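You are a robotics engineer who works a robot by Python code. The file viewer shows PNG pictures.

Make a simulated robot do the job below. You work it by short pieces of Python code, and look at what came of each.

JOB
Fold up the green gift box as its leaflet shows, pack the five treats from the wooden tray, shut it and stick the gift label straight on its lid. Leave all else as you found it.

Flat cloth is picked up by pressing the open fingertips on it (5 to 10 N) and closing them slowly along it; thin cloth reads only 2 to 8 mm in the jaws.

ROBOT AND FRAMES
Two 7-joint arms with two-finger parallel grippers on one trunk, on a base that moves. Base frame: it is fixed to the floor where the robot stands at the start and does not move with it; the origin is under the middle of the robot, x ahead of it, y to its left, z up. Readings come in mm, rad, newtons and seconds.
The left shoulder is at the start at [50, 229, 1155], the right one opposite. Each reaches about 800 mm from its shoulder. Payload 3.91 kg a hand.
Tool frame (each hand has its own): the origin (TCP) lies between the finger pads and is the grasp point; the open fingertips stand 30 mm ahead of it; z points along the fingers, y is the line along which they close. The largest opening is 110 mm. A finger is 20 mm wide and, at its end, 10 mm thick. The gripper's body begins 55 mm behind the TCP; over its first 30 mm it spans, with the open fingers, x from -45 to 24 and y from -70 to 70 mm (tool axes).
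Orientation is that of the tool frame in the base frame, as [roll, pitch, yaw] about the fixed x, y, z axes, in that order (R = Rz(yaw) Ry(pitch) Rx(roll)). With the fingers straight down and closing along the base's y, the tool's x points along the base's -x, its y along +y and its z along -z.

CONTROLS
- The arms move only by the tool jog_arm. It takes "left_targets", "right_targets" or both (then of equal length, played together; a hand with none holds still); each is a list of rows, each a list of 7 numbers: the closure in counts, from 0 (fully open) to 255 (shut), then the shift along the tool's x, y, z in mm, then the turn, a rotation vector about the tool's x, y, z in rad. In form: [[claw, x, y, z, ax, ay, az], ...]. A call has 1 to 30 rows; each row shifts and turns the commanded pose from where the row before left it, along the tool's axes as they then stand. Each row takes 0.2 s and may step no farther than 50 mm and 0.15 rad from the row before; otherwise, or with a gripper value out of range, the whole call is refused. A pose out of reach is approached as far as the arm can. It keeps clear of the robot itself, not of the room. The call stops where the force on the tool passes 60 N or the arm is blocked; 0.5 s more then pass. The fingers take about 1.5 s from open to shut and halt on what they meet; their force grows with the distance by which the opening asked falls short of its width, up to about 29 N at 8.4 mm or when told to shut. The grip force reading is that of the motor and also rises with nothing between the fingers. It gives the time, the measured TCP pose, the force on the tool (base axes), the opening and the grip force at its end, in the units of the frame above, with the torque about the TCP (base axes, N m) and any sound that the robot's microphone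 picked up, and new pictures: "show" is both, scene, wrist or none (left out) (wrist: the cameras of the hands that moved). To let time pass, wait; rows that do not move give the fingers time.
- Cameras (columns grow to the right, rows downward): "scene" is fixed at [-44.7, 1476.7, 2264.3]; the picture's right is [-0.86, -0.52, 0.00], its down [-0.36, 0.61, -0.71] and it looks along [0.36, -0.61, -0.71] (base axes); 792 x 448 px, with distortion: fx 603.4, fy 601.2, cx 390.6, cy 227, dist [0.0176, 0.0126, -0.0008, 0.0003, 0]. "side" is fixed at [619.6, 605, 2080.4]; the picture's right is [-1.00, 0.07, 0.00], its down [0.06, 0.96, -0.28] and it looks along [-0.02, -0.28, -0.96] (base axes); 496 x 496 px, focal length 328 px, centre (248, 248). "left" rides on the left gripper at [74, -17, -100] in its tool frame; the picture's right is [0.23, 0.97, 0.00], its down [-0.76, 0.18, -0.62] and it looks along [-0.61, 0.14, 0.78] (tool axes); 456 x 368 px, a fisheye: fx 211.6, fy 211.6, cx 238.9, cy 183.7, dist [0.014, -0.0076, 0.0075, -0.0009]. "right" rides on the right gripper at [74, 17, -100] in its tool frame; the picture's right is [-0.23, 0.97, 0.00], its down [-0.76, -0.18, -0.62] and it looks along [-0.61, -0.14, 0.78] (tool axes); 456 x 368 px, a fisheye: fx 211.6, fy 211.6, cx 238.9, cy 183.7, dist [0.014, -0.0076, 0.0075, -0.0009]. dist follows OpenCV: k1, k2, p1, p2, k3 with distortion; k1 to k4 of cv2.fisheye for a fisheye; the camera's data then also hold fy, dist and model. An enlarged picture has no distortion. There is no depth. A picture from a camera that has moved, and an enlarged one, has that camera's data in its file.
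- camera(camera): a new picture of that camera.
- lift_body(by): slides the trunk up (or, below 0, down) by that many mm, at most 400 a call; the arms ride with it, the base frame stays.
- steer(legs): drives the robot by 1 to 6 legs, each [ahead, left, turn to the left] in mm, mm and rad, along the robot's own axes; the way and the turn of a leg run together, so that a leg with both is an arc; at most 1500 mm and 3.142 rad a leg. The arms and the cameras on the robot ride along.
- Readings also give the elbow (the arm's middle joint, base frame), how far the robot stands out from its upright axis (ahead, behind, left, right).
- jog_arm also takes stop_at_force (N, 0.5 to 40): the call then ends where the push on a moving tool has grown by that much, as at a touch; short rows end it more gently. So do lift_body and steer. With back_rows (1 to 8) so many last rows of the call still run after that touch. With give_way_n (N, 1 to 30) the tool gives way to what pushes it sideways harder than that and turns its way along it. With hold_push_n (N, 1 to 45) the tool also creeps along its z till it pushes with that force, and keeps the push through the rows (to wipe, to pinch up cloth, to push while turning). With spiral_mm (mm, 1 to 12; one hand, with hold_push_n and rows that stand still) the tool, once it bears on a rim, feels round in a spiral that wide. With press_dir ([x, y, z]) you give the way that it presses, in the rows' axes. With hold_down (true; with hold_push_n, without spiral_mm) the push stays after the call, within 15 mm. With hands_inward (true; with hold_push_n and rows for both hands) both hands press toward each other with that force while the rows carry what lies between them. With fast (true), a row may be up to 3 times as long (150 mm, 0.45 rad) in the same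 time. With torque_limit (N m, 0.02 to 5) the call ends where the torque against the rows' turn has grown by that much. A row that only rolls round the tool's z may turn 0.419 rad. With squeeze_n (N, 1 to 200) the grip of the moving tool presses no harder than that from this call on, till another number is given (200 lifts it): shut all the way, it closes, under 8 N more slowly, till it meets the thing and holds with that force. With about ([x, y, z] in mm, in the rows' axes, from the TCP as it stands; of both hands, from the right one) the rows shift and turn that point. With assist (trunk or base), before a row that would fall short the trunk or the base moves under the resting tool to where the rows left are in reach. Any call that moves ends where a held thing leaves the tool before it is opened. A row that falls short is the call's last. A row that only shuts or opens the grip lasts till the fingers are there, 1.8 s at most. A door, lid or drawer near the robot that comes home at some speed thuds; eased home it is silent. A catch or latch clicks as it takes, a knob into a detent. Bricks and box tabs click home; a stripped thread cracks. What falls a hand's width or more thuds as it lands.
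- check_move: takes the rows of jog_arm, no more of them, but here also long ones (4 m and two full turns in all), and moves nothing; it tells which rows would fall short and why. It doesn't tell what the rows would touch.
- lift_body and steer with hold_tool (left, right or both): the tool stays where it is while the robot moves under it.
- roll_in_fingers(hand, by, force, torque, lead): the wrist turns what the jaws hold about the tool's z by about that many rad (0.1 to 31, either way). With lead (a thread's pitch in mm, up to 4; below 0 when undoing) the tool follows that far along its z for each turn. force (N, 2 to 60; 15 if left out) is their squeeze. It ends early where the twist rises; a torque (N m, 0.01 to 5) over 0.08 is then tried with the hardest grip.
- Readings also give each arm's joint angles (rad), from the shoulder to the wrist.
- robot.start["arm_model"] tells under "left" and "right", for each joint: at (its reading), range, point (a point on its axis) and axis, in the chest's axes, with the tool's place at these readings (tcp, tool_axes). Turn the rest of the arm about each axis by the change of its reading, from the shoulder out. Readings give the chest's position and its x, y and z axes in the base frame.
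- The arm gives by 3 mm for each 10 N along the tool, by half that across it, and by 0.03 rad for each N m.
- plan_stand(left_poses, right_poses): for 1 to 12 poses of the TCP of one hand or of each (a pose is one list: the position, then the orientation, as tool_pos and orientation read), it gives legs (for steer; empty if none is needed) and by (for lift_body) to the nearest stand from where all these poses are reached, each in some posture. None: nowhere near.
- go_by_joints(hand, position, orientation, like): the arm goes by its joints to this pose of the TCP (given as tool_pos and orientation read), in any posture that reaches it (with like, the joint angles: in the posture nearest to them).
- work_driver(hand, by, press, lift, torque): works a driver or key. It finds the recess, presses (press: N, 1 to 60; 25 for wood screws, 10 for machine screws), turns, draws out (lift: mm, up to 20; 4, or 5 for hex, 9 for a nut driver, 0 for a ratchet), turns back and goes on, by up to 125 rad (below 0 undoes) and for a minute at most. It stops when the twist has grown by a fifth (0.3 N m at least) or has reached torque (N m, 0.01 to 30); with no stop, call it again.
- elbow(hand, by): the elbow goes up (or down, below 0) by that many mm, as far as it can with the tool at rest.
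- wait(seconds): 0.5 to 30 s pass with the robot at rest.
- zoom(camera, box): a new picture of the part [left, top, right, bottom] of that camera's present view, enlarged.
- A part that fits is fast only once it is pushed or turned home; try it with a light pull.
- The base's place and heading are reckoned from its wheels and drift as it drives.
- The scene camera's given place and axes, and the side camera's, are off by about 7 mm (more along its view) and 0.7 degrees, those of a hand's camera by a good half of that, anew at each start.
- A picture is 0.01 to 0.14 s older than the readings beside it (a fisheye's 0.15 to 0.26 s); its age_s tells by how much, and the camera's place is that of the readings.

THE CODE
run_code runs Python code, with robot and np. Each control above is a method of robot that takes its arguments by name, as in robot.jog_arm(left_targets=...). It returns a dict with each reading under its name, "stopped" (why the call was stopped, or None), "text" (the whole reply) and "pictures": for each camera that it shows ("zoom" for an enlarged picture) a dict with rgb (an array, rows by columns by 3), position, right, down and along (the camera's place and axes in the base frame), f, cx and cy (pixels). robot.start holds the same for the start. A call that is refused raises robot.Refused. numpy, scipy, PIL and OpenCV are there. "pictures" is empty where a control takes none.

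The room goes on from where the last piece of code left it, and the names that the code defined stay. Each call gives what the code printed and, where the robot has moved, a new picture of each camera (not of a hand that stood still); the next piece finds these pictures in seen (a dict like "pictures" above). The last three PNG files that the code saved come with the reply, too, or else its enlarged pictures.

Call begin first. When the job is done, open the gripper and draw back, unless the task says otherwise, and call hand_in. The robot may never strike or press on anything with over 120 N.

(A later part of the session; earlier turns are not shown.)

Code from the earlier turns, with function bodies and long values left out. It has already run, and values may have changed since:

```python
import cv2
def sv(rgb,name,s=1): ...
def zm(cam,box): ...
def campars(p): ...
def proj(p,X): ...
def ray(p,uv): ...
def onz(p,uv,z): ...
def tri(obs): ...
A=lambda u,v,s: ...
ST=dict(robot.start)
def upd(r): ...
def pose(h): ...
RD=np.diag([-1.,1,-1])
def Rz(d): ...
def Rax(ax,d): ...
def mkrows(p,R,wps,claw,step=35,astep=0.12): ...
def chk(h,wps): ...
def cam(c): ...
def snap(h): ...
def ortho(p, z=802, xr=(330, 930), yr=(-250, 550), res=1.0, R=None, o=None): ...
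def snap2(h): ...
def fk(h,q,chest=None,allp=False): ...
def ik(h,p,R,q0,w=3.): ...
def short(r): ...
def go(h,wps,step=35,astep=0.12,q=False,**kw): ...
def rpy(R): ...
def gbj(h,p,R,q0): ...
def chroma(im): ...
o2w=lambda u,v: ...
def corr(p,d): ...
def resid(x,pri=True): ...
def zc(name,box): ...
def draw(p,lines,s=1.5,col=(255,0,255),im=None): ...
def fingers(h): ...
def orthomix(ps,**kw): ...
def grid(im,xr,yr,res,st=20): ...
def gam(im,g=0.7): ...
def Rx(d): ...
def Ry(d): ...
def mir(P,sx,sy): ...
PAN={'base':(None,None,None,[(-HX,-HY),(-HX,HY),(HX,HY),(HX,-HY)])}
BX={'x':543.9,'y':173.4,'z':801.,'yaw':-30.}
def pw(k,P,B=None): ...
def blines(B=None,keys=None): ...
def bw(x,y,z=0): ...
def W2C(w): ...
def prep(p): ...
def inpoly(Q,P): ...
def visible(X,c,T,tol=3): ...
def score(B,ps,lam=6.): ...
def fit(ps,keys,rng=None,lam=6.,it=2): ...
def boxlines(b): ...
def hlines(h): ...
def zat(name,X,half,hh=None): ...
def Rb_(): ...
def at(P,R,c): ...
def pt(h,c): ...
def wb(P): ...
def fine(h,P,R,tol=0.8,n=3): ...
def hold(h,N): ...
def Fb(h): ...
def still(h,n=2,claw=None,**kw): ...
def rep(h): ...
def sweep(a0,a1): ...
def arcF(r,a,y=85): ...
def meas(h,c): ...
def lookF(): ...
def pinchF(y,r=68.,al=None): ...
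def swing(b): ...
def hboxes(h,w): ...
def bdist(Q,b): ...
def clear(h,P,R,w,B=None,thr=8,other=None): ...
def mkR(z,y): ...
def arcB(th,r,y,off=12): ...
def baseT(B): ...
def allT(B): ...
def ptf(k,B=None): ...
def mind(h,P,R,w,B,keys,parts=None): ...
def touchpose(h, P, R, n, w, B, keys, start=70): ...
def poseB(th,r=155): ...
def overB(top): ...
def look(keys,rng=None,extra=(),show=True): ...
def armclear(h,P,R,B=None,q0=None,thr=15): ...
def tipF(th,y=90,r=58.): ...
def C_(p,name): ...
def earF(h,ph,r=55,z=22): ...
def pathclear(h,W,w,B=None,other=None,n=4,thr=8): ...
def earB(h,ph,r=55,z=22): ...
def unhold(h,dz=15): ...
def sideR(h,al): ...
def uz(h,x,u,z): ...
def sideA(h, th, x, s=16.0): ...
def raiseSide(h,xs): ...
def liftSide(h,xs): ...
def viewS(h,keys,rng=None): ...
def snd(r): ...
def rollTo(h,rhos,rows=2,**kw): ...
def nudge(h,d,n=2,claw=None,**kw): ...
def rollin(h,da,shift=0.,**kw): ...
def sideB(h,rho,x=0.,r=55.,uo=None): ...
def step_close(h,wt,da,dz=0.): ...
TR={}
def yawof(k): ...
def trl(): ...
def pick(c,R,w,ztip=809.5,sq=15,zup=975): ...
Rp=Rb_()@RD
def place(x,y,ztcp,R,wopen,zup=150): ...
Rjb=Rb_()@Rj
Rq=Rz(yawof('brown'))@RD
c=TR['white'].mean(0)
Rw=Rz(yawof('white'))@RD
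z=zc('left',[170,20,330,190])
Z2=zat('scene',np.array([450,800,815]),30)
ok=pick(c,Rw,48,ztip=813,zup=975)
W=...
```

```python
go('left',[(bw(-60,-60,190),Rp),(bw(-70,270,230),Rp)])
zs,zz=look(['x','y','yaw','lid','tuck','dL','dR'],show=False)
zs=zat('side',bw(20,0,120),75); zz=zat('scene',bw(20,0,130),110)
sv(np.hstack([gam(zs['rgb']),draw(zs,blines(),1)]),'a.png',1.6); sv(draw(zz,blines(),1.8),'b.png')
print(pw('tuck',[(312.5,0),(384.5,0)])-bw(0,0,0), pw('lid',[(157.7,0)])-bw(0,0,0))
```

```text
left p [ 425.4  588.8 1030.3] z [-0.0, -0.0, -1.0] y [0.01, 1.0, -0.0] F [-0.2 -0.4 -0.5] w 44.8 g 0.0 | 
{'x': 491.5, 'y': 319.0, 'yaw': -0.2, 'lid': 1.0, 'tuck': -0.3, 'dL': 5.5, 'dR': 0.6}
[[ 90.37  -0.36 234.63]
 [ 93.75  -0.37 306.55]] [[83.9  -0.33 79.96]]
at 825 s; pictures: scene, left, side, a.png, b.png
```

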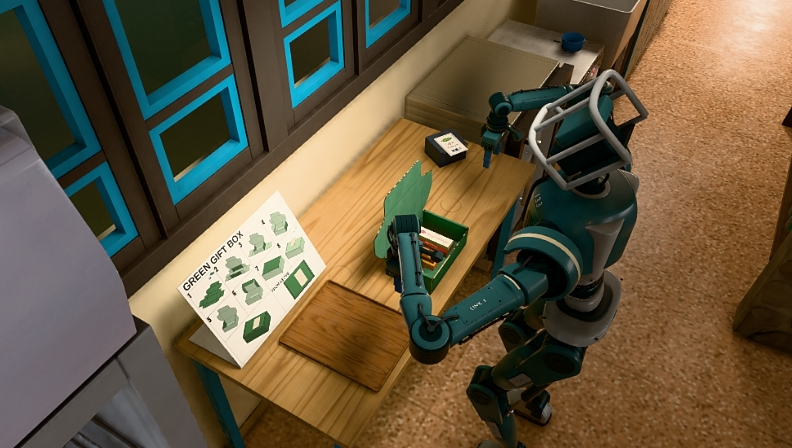

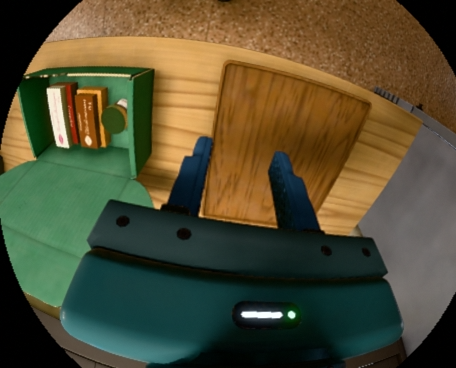

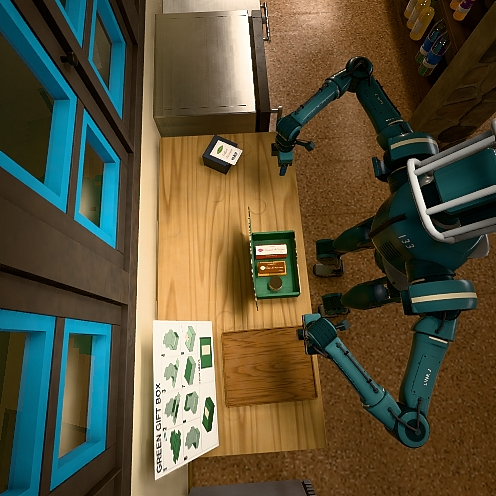

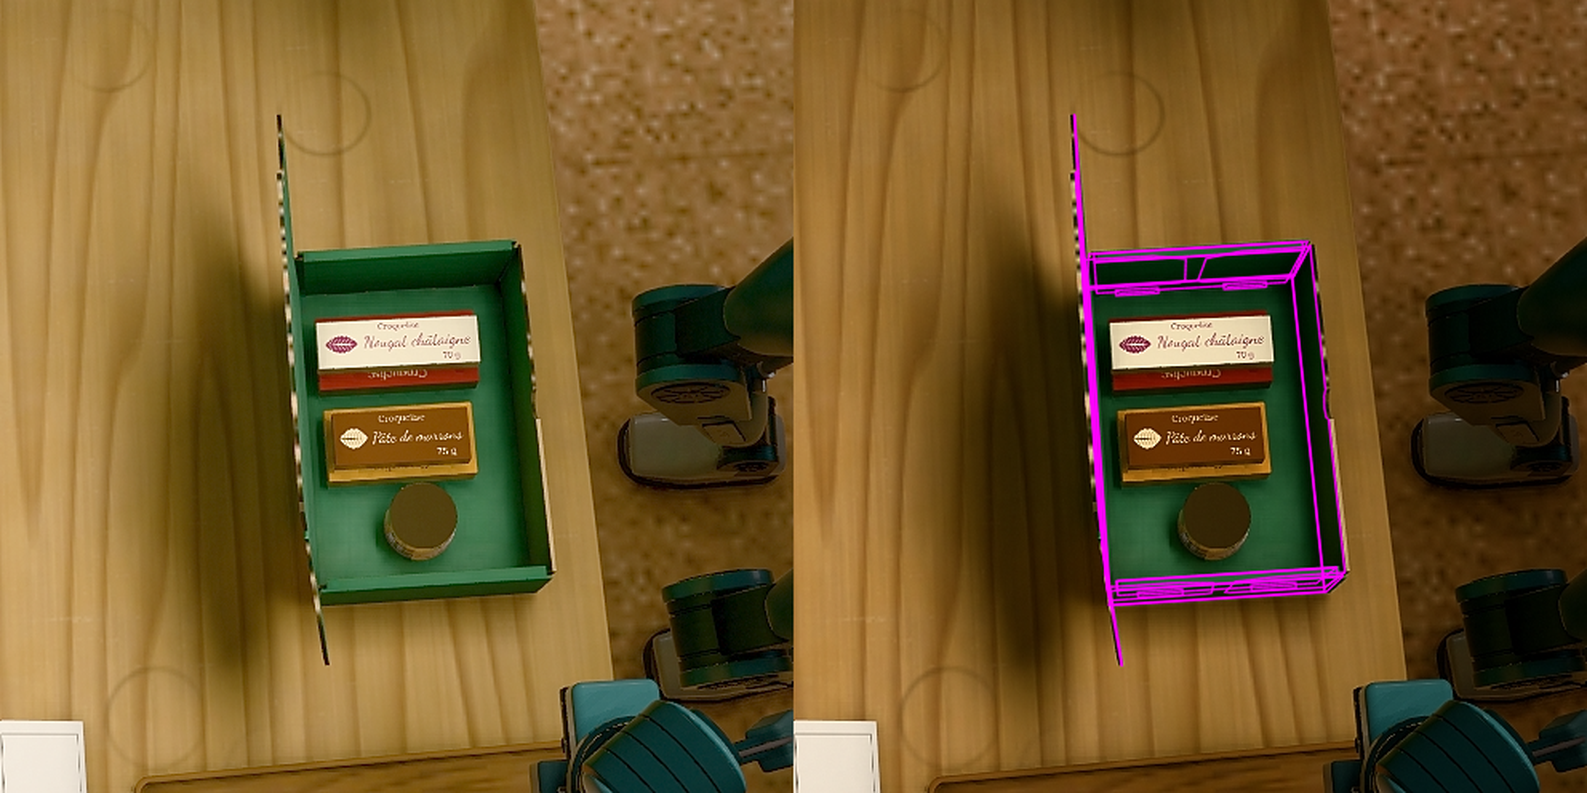

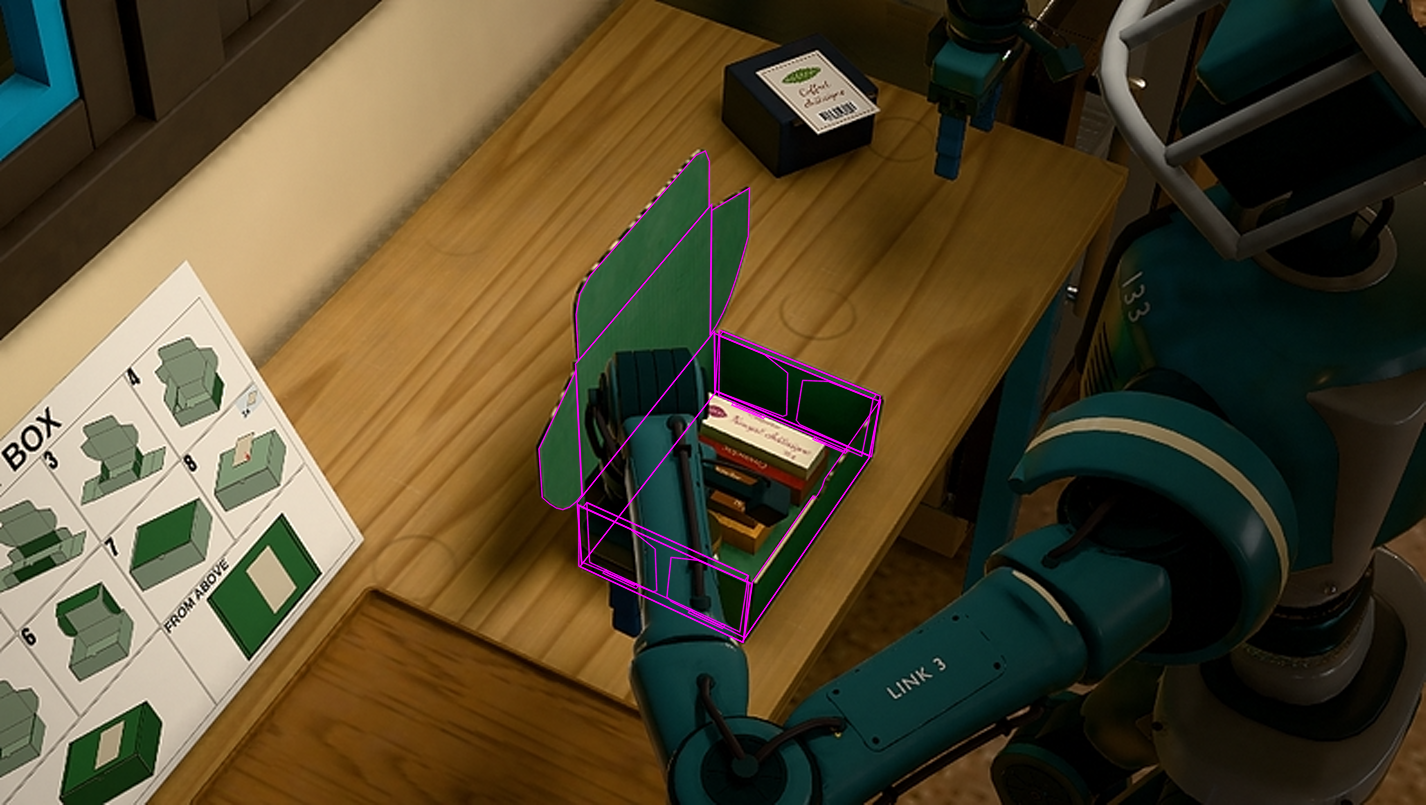

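```python
def pinchP(k,xy,d,sgn,B,back=0):
    R,t=allT(B)[k]; d3=R@np.array([d[0],d[1],0.]); d3/=np.linalg.norm(d3)
    c=R@np.array([xy[0],xy[1],0.])+t
    return c-d3*(18+back), mkR(d3,sgn*R[:,2])
def dust(side,ang,beta,sgn,back=0,xy=(264,162),B=None):
    s=1 if side=='L' else -1; b=np.radians(beta)
    return pinchP('d'+side,(xy[0],s*xy[1]),(-np.cos(b),-s*np.sin(b)),sgn,{**(B or BX),'d'+side:ang},back)
def clr2(h,P,R,w,B,skip):
    return ' '.join(x for x in clear(h,P,R,w,B).split() if not(x.split('/')[1].split(':')[0] in skip and x[:3] in('tip','fin')))
for h,side in (('left','L'),('right','R')):
  for beta in (35,50,65):
    for sgn in (1,-1):
        q=np.array(ST[h+'_joint angles']); out=[]
        for a in (0,30,60,90,110,128):
            P,R=dust(side,a,beta,sgn); B={**BX,'d'+side:a}
            for _ in range(3): q,e=ik(h,P,R,q)
            out.append(f'{a}:e{e:.0f} q6={q[5]:.1f} q7={q[6]:.1f} '+clr2(h,P,R,4,B,['d'+side])+' '+armclear(h,P,R,B,q))
        print(h,beta,sgn,'camz',round(dust(side,0,beta,sgn)[1][2,0],2),' | '.join(out))
```

```text
left 35 1 camz 0.57 0:e0 q6=-1.4 q7=2.1   | 30:e0 q6=-1.1 q7=2.9   | 60:e0 q6=-1.9 q7=3.0   | 90:e9 q6=-1.9 q7=3.0  IK9 | 110:e76 q6=-1.9 q7=3.0  IK76 | 128:e134 q6=-2.0 q7=3.0  IK134
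left 35 -1 camz -0.57 0:e0 q6=-1.4 q7=-1.0   | 30:e0 q6=-1.2 q7=-0.3   | 60:e0 q6=-1.3 q7=0.6   | 90:e0 q6=-1.7 q7=1.2   | 110:e0 q6=-2.0 q7=1.5   | 128:e0 q6=-2.0 q7=1.9  
left 50 1 camz 0.77 0:e0 q6=-1.3 q7=1.9   | 30:e0 q6=-0.8 q7=2.7   | 60:e63 q6=-0.1 q7=3.0  IK63 | 90:e94 q6=1.1 q7=2.4  IK94 | 110:e0 q6=2.0 q7=1.0   | 128:e0 q6=2.0 q7=0.9  
left 50 -1 camz -0.77 0:e0 q6=-1.4 q7=-1.2   | 30:e0 q6=-1.0 q7=-0.4   | 60:e0 q6=-1.2 q7=0.5   | 90:e0 q6=-1.7 q7=0.9   | 110:e0 q6=-2.0 q7=1.1   | 128:e0 q6=-2.0 q7=0.9  
left 65 1 camz 0.91 0:e0 q6=-1.2 q7=1.7   | 30:e0 q6=-0.5 q7=2.3   | 60:e0 q6=0.7 q7=2.1   | 90:e0 q6=1.4 q7=0.8   | 110:e0 q6=1.7 q7=0.9   | 128:e0 q6=1.9 q7=1.1  
left 65 -1 camz -0.91 0:e0 q6=-1.4 q7=-1.3   | 30:e0 q6=-0.8 q7=-0.7   | 60:e0 q6=-1.0 q7=0.1   | 90:e0 q6=-1.3 q7=0.4   | 110:e0 q6=-1.5 q7=0.7   | 128:e0 q6=-1.7 q7=0.9  
right 35 1 camz -0.57 0:e0 q6=-1.3 q7=-1.0   | 30:e0 q6=-1.0 q7=-0.2   | 60:e0 q6=-1.2 q7=0.7   | 90:e0 q6=-1.6 q7=1.4   | 110:e0 q6=-1.9 q7=1.7   | 128:e0 q6=-2.0 q7=2.0  
right 35 -1 camz 0.57 0:e0 q6=-1.1 q7=2.1   | 30:e0 q6=-0.9 q7=2.9   | 60:e63 q6=-0.3 q7=3.0  IK63 | 90:e131 q6=0.7 q7=2.6  IK131 | 110:e168 q6=0.9 q7=2.8  IK168 | 128:e205 q6=1.0 q7=3.0  IK205
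right 50 1 camz -0.77 0:e0 q6=-1.2 q7=-1.2   | 30:e0 q6=-0.8 q7=-0.3   | 60:e0 q6=-1.1 q7=0.7   | 90:e0 q6=-1.7 q7=1.2   | 110:e0 q6=-2.0 q7=1.5   | 128:e0 q6=-2.0 q7=2.1  
right 50 -1 camz 0.77 0:e0 q6=-1.1 q7=1.8   | 30:e0 q6=-0.5 q7=2.8   | 60:e68 q6=-0.0 q7=3.0  IK68 | 90:e99 q6=1.1 q7=2.4  IK99 | 110:e0 q6=2.0 q7=1.0   | 128:e0 q6=2.0 q7=1.0  
right 65 1 camz -0.91 0:e0 q6=-1.2 q7=-1.4   | 30:e0 q6=-0.5 q7=-0.7   | 60:e0 q6=-0.9 q7=0.4   | 90:e0 q6=-1.4 q7=0.7   | 110:e0 q6=-1.7 q7=0.8   | 128:e0 q6=-1.8 q7=1.0  
right 65 -1 camz 0.91 0:e0 q6=-1.1 q7=1.6   | 30:e0 q6=-0.3 q7=2.0   | 60:e1 q6=0.8 q7=2.2   | 90:e0 q6=1.5 q7=0.9   | 110:e0 q6=1.8 q7=1.0   | 128:e0 q6=2.0 q7=1.2
at 825 s; pictures: none, as the robot has not moved
```

```python
BETA=58
P0,R0=dust('L',BX['dL'],BETA,-1,back=55)
W=[(np.array([520,640,1040]),Rz(-60)@RD),(P0,R0,W2C(36))]
pathclear('left',W,45)
W2=[dust('L',a,BETA,-1) for a in (BX['dL'],30,60,90,110,128)]
chk('left',W+W2)
go('left',W); fine('left',P0,R0)
P1,R1=dust('L',BX['dL'],BETA,-1,back=30)
go('left',[(P1,R1)]); still('left',2)
z=zc('left',[130,40,350,230]); sv(draw(z,blines(keys=['dL','lid']),2),'a.png')
zs=zat('side',bw(80,160,180),30); sv(draw(zs,blines(keys=['dL','lid']),1.5),'b.png')
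```

```text
every row is in reach
left p [ 571.9  541.4 1024.5] z [0.06, -0.84, -0.53] y [0.99, 0.1, -0.04] F [-1.1 -0.5 -0.7] w 35.8 g 0.1 | 
left p [ 572.1  521.  1011.4] z [0.05, -0.84, -0.54] y [1.0, 0.09, -0.04] F [ 0.2 -0.8  0.4] w 35.8 g 0.0 |
at 832 s; pictures: scene, left, side, a.png, b.png
```

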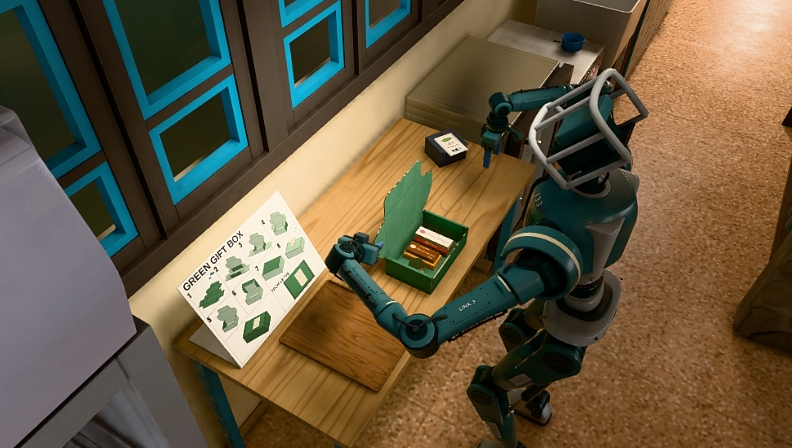

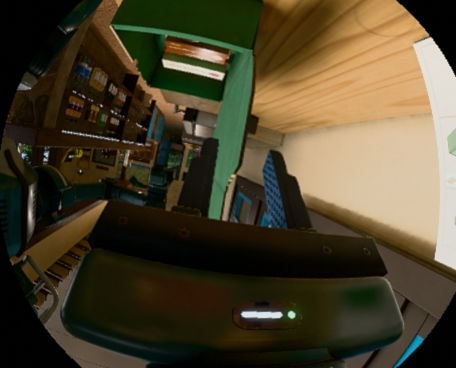

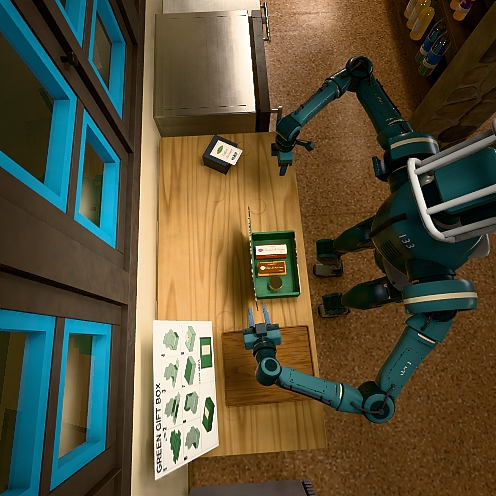

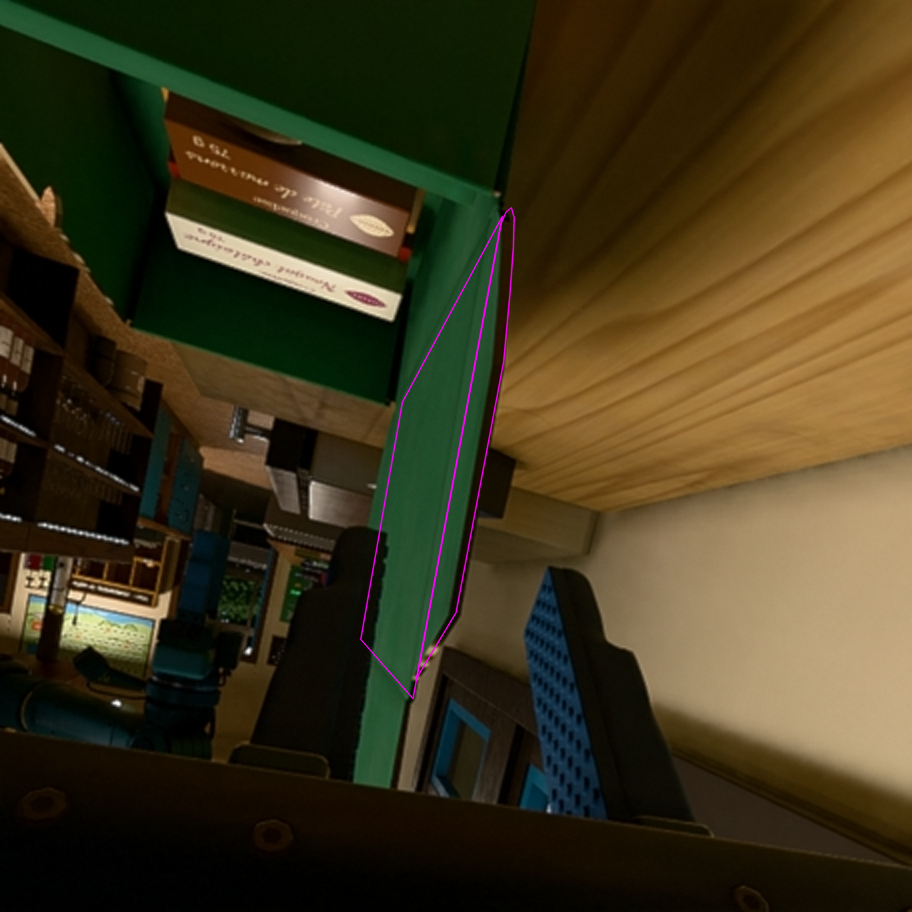

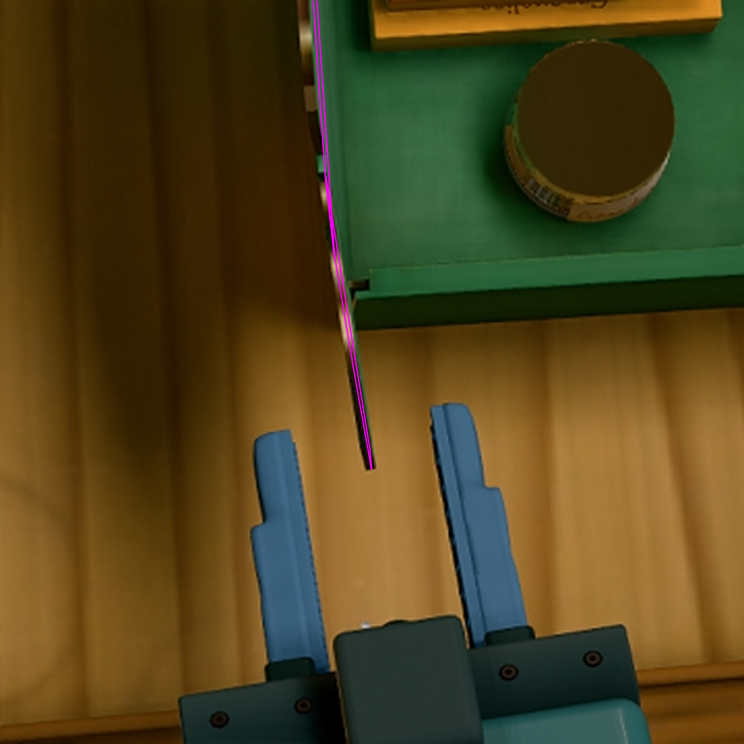

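```python
P,R=dust('L',BX['dL'],BETA,-1)
go('left',[(P,R)],step=10,q=True); fine('left',P,R)
still('left',7,claw=255,squeeze_n=22); rep('left')
B_0=dict(BX)
go('left',[dust('L',a,BETA,-1,B=B_0) for a in np.arange(10,61,5)]); print(ST['left_torque'])
BX['dL']=58
zs,zz=look(['x','y','yaw','lid','dL'],show=False)
zs=zat('side',bw(40,60,150),55); sv(np.hstack([gam(zs['rgb']),draw(zs,blines(),1)]),'a.png',1.6)
```

```text
left p [573.3 496.5 995. ] z [0.05, -0.85, -0.53] y [0.99, 0.09, -0.05] F [-0.7 -0.3  0.5] w 2.1 g 28.8 | 
left p [525.5 463.1 998.1] z [0.71, -0.43, -0.56] y [0.5, 0.86, -0.02] F [ 0.8  2.3 -0.4] w 2.1 g 29.2 | 
[-0.16, 0.04, 0.03]
{'x': 495.8, 'y': 318.9, 'yaw': -0.9, 'lid': 1.7, 'dL': 59.7}
at 841 s; pictures: scene, left, side, a.png
```

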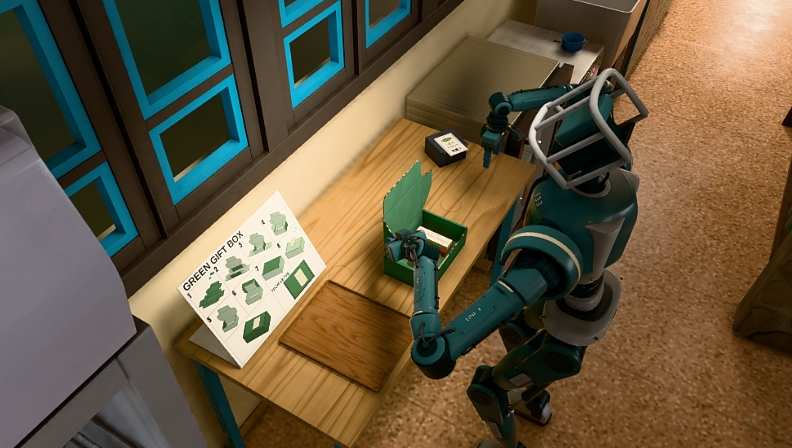

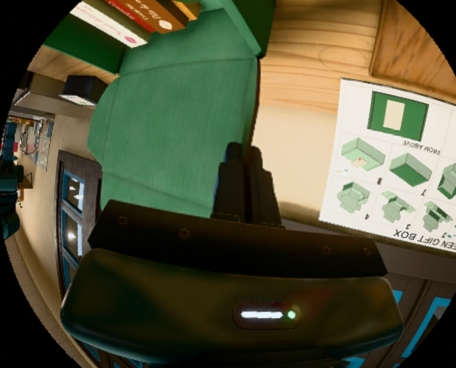

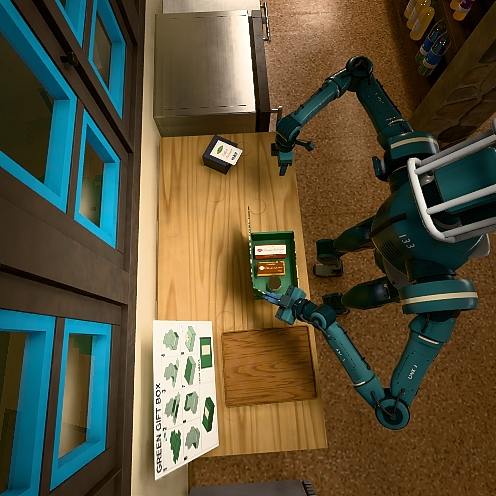

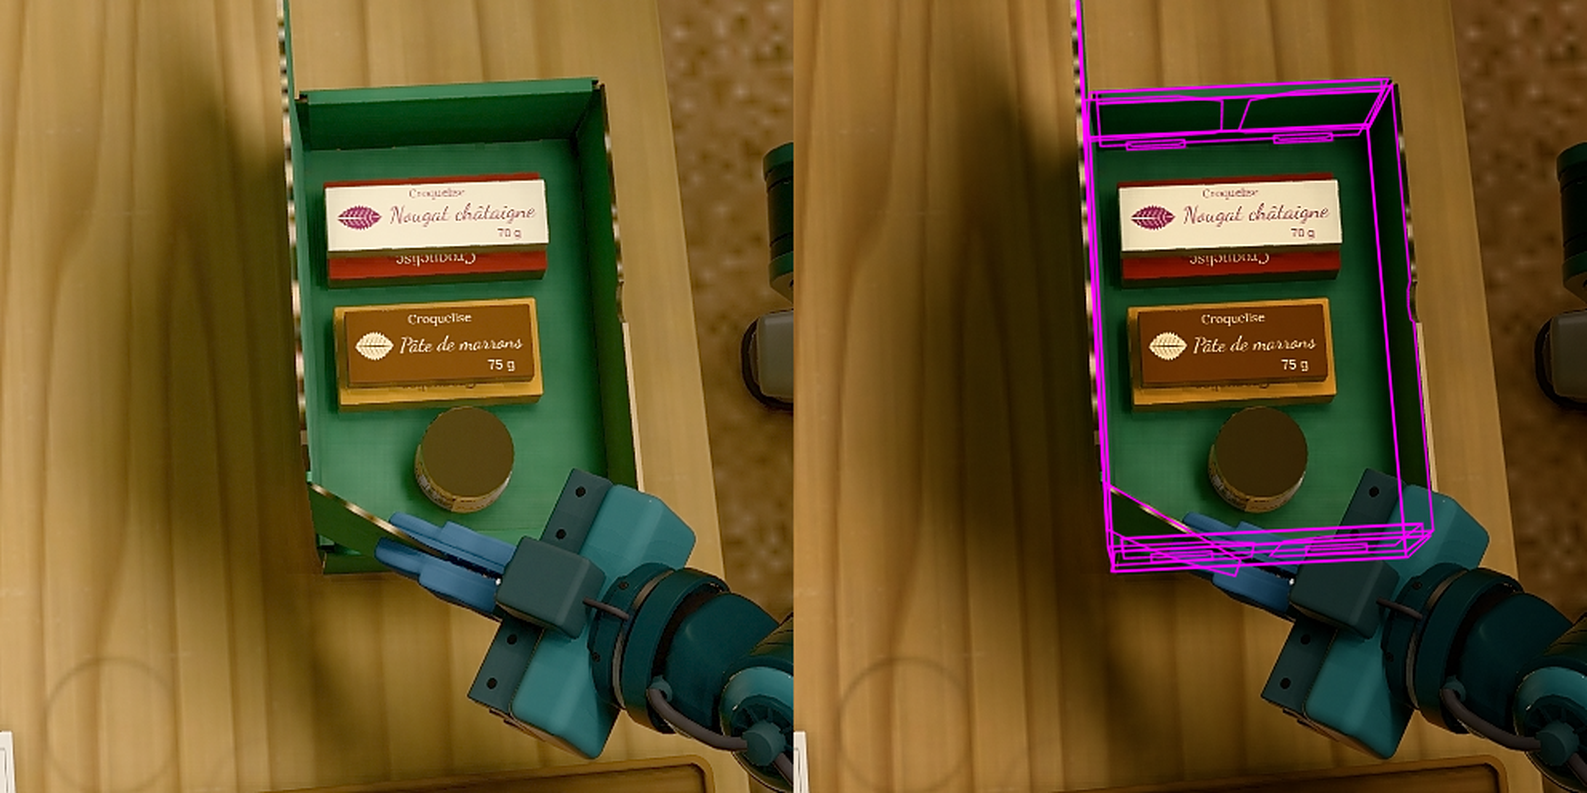

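```python
def arcabout(h,k,B,da,step=5):
    # rotate the present tool pose about panel k's crease by da degrees
    par,hp,ax,_=PAN[k]; Rk,t=allT(B)[par]; a=Rk@np.array([ax[0],ax[1],0.]); o=Rk@np.array([hp[0],hp[1],1.0])+t
    p,R=pose(h); n=int(np.ceil(abs(da)/step)); W=[]
    for f in np.linspace(0,da,n+1)[1:]:
        Q=cv2.Rodrigues(a*np.radians(f))[0]; W.append((o+Q@(p-o),Q@R))
    return W
W=arcabout('left','dL',BX,35); go('left',W); print(ST['left_torque'])
W=arcabout('left','dL',BX,25); chk('left',W); go('left',W); print(ST['left_torque'])
BX['dL']=119
zs,zz=look(['x','y','yaw','lid','dL'],show=False)
zs=zat('side',bw(40,60,150),55); sv(np.hstack([gam(zs['rgb']),draw(zs,blines(),1)]),'a.png',1.6)
```

```text
left p [515.9 424.1 997.7] z [0.83, 0.07, -0.56] y [-0.08, 1.0, 0.0] F [-0.3  0.1  1.2] w 2.1 g 28.5 | 
[-0.06, -0.08, -0.03]
every row is in reach
left p [524.3 394.9 998. ] z [0.72, 0.43, -0.55] y [-0.5, 0.87, 0.02] F [0.1 0.5 2.5] w 2.1 g 29.0 | 
[0.12, -0.16, -0.12]
{'x': 495.4, 'y': 317.9, 'yaw': -0.5, 'lid': 1.7, 'dL': 122.1}
at 844 s; pictures: scene, left, side, a.png
```

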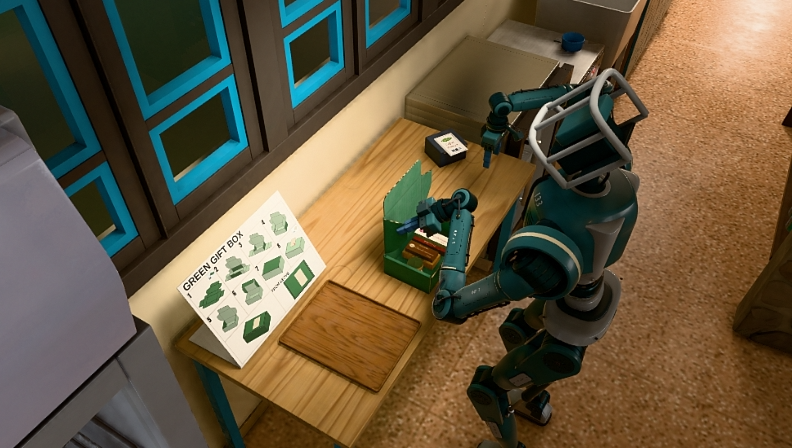

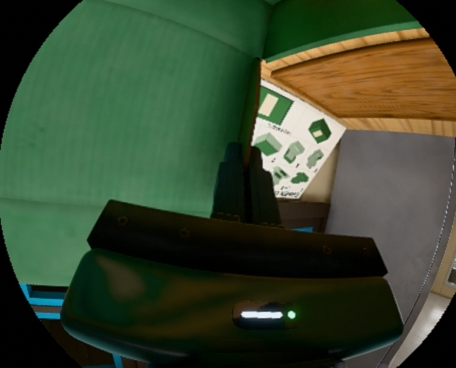

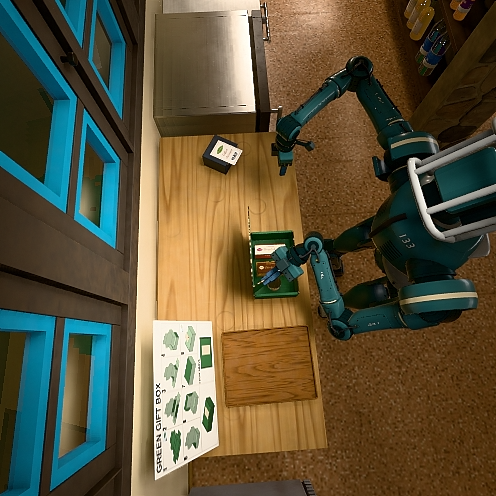

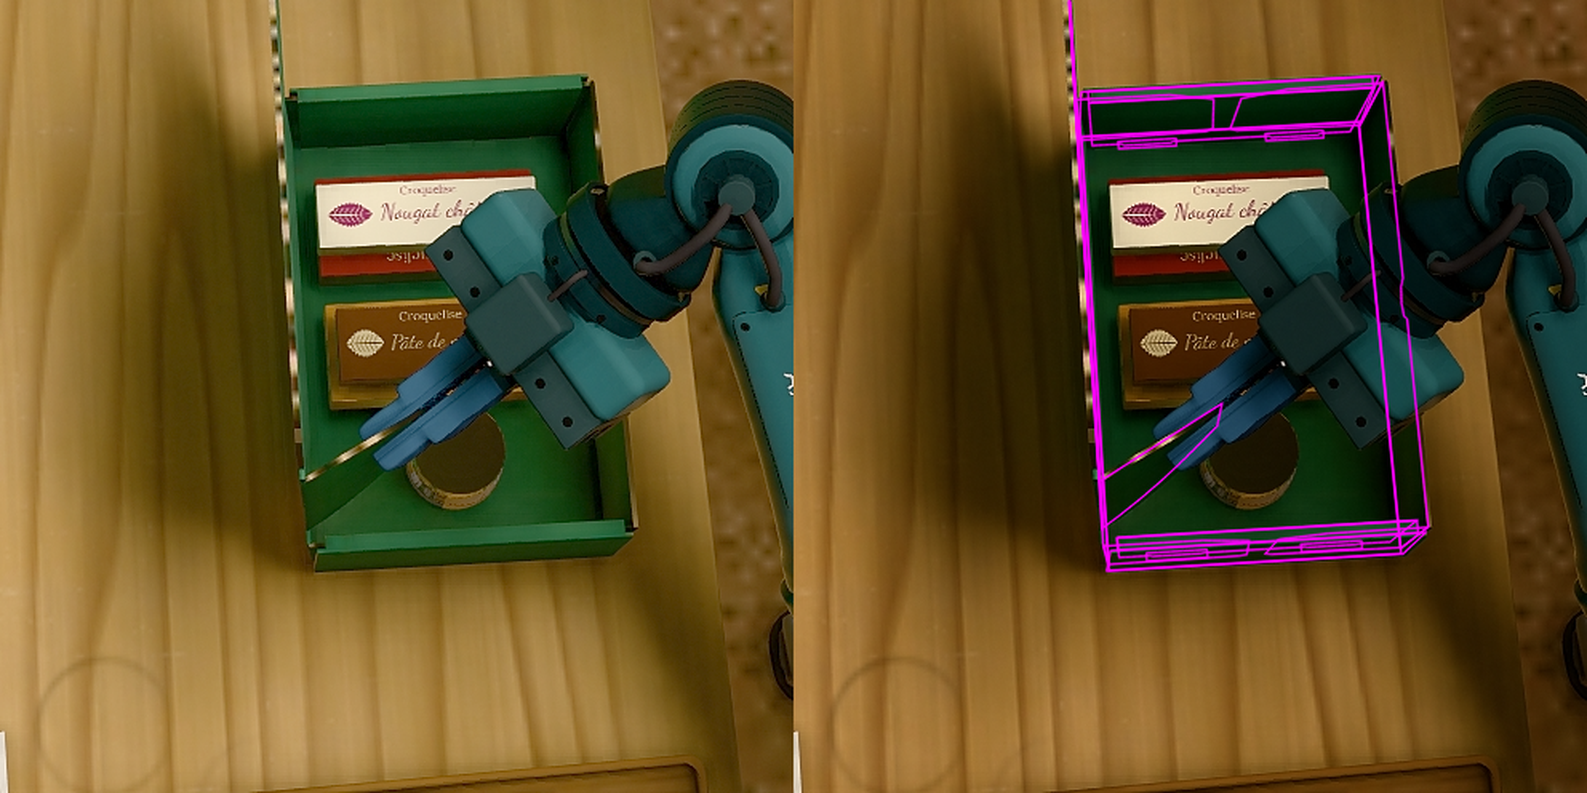

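```python
W=arcabout('left','dL',BX,-36); go('left',W); print(ST['left_torque'])
still('left',5,claw=W2C(30))
p,R=pose('left'); go('left',[(p-R[:,2]*60,R)],step=15)
BX['dL']=83
zs,zz=look(['x','y','yaw','lid','dL'],show=False)
zs=zat('side',bw(50,100,150),25); sv(np.hstack([gam(zs['rgb']),draw(zs,blines(),1)]),'a.png',1.6)
z=zc('left',[150,20,330,200]); sv(np.hstack([gam(z['rgb']),draw(z,blines(),1)]),'b.png',1.7)
```

```text
left p [515.8 435.  998. ] z [0.83, -0.1, -0.55] y [0.11, 0.99, -0.01] F [ 1.4 -1.3  2.4] w 2.1 g 28.6 | 
[-0.05, -0.11, -0.12]
left p [ 466.8  441.1 1029.2] z [0.82, -0.09, -0.56] y [0.11, 0.99, -0.01] F [-0.5  0.6 -0.7] w 30.0 g 0.1 | 
{'x': 497.0, 'y': 316.4, 'yaw': -0.8, 'lid': 1.7, 'dL': 85.2}
at 849 s; pictures: scene, left, side, a.png, b.png
```

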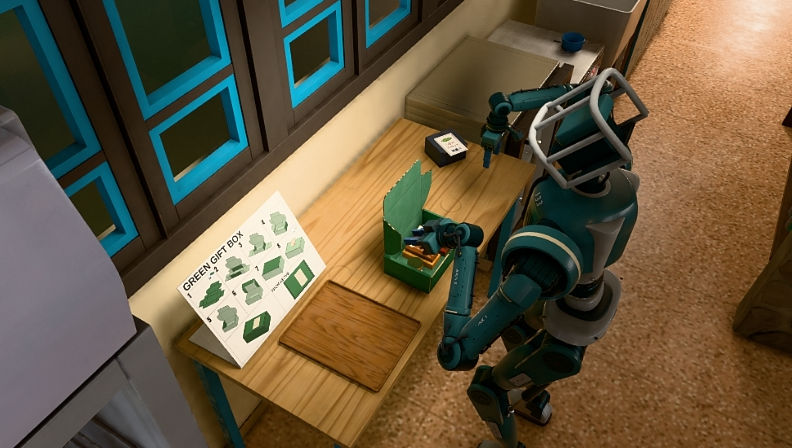

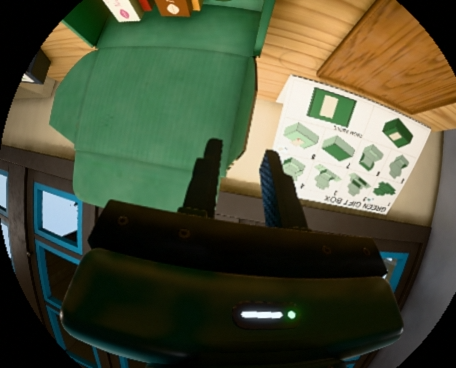

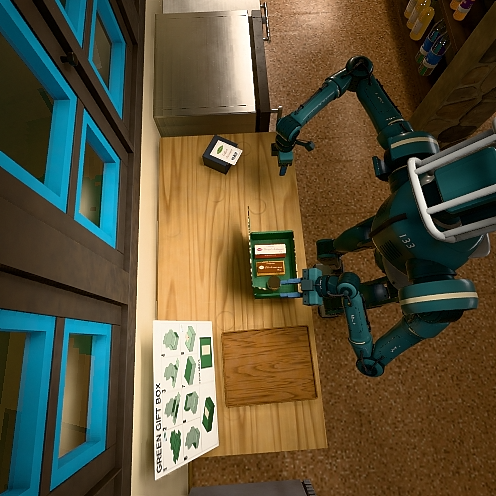

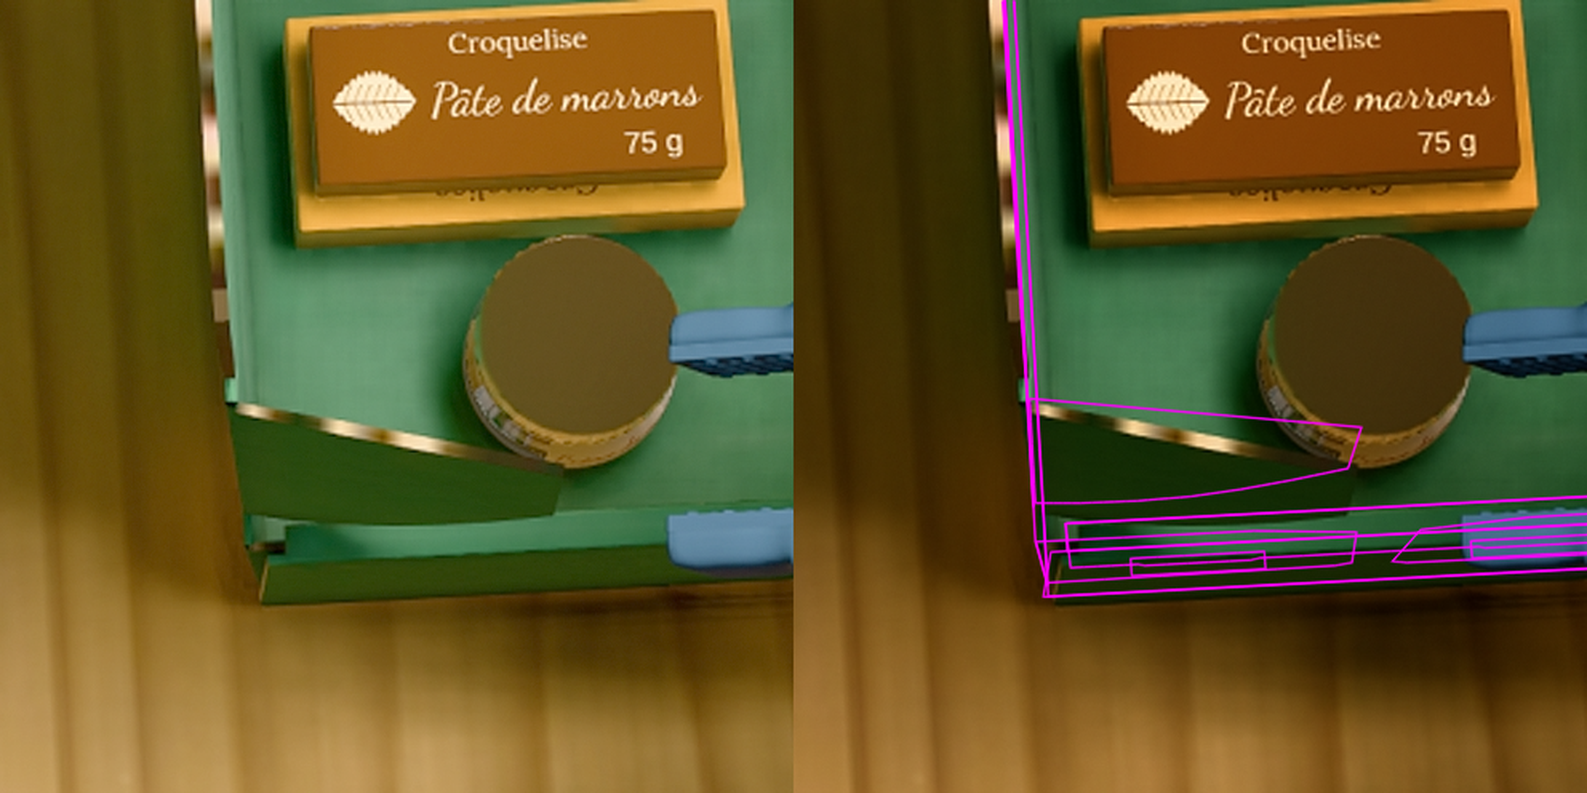

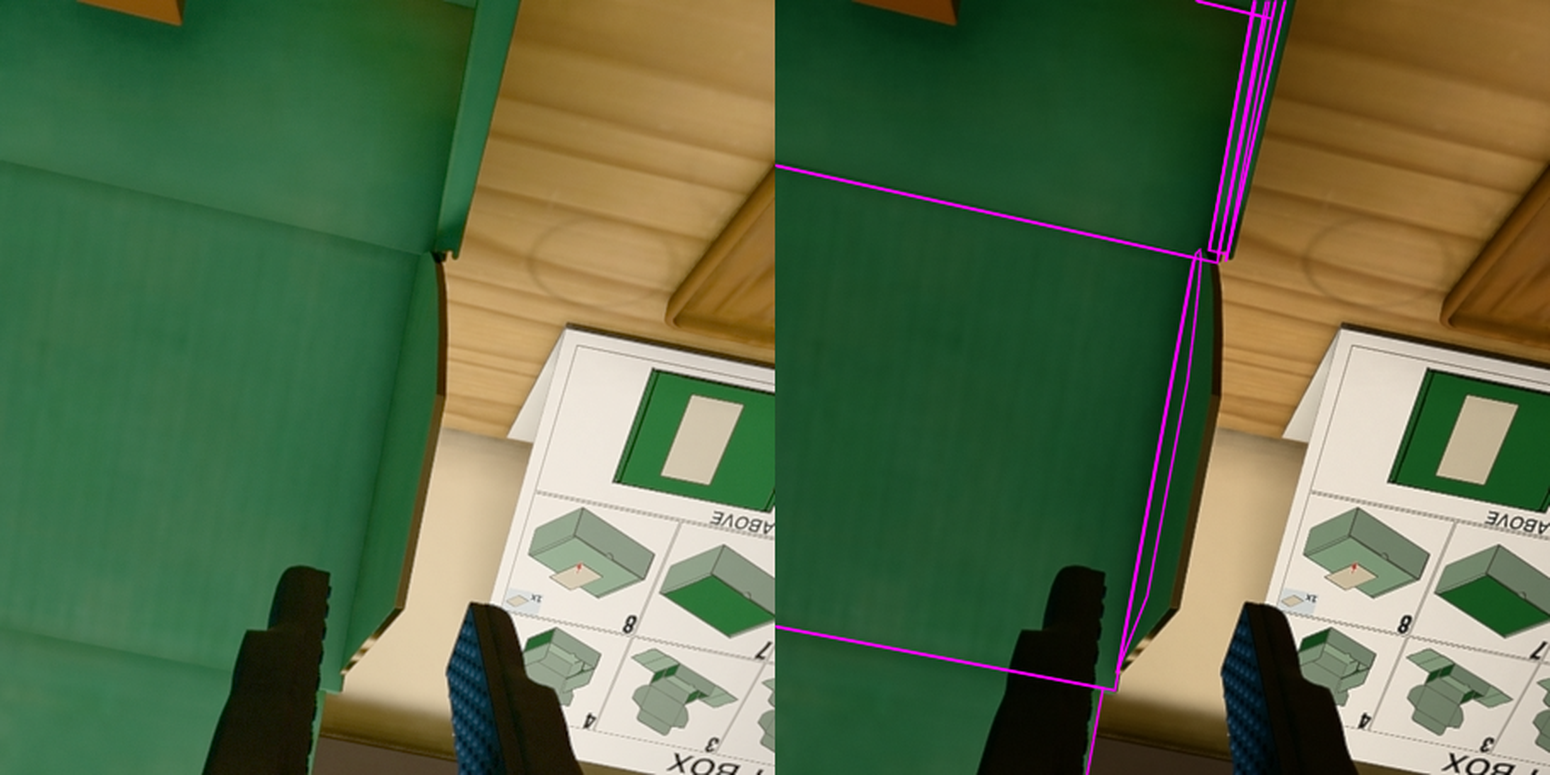

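```python
fit([zs,z],['dL','y'],{'dL':(70,90,1)})
W=[(np.array([430,520,1060]),Rz(-30)@Ry(-15)@RD),(np.array([420,600,1050]),RD)]
pathclear('left',W,30); chk('left',W); go('left',W)
look(['x','y','yaw','lid','dL','dR'],show=False)
P0,R0=dust('R',BX['dR'],BETA,1,back=55)
W=[(np.array([520,-10,1040]),Rz(60)@RD),(P0,R0,W2C(36))]
pathclear('right',W,45)
W2=[dust('R',a,BETA,1) for a in (BX['dR'],30,60,90,110,126)]
chk('right',W+W2)
go('right',W); fine('right',P0,R0)
P1,R1=dust('R',BX['dR'],BETA,1,back=30)
go('right',[(P1,R1)]); still('right',2)
z=zc('right',[130,40,350,230]); sv(draw(z,blines(keys=['dR','lid']),2),'a.png')
zs=zat('side',bw(80,-160,180),30); sv(draw(zs,blines(keys=['dR','lid']),1.5),'b.png')
```

```text
{'dL': 81.1, 'y': 317.9}
every row is in reach
left p [ 420.7  599.3 1051.5] z [0.0, 0.0, -1.0] y [-0.0, 1.0, 0.0] F [-0.7  0.5  0.3] w 30.0 g 0.1 | 
{'x': 496.8, 'y': 317.9, 'yaw': -0.8, 'lid': 1.7, 'dL': 80.0, 'dR': 0.4}
every row is in reach
right p [ 581.    93.4 1023.8] z [0.01, 0.85, -0.53] y [-1.0, 0.02, 0.03] F [-0.2 -0.3  0.1] w 35.3 g 0.0 | 
right p [ 582.2  113.7 1011. ] z [0.01, 0.85, -0.53] y [-1.0, 0.02, 0.03] F [0.3 0.1 0.1] w 35.3 g 0.0 |
at 860 s; pictures: scene, right, left, side, a.png, b.png
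```

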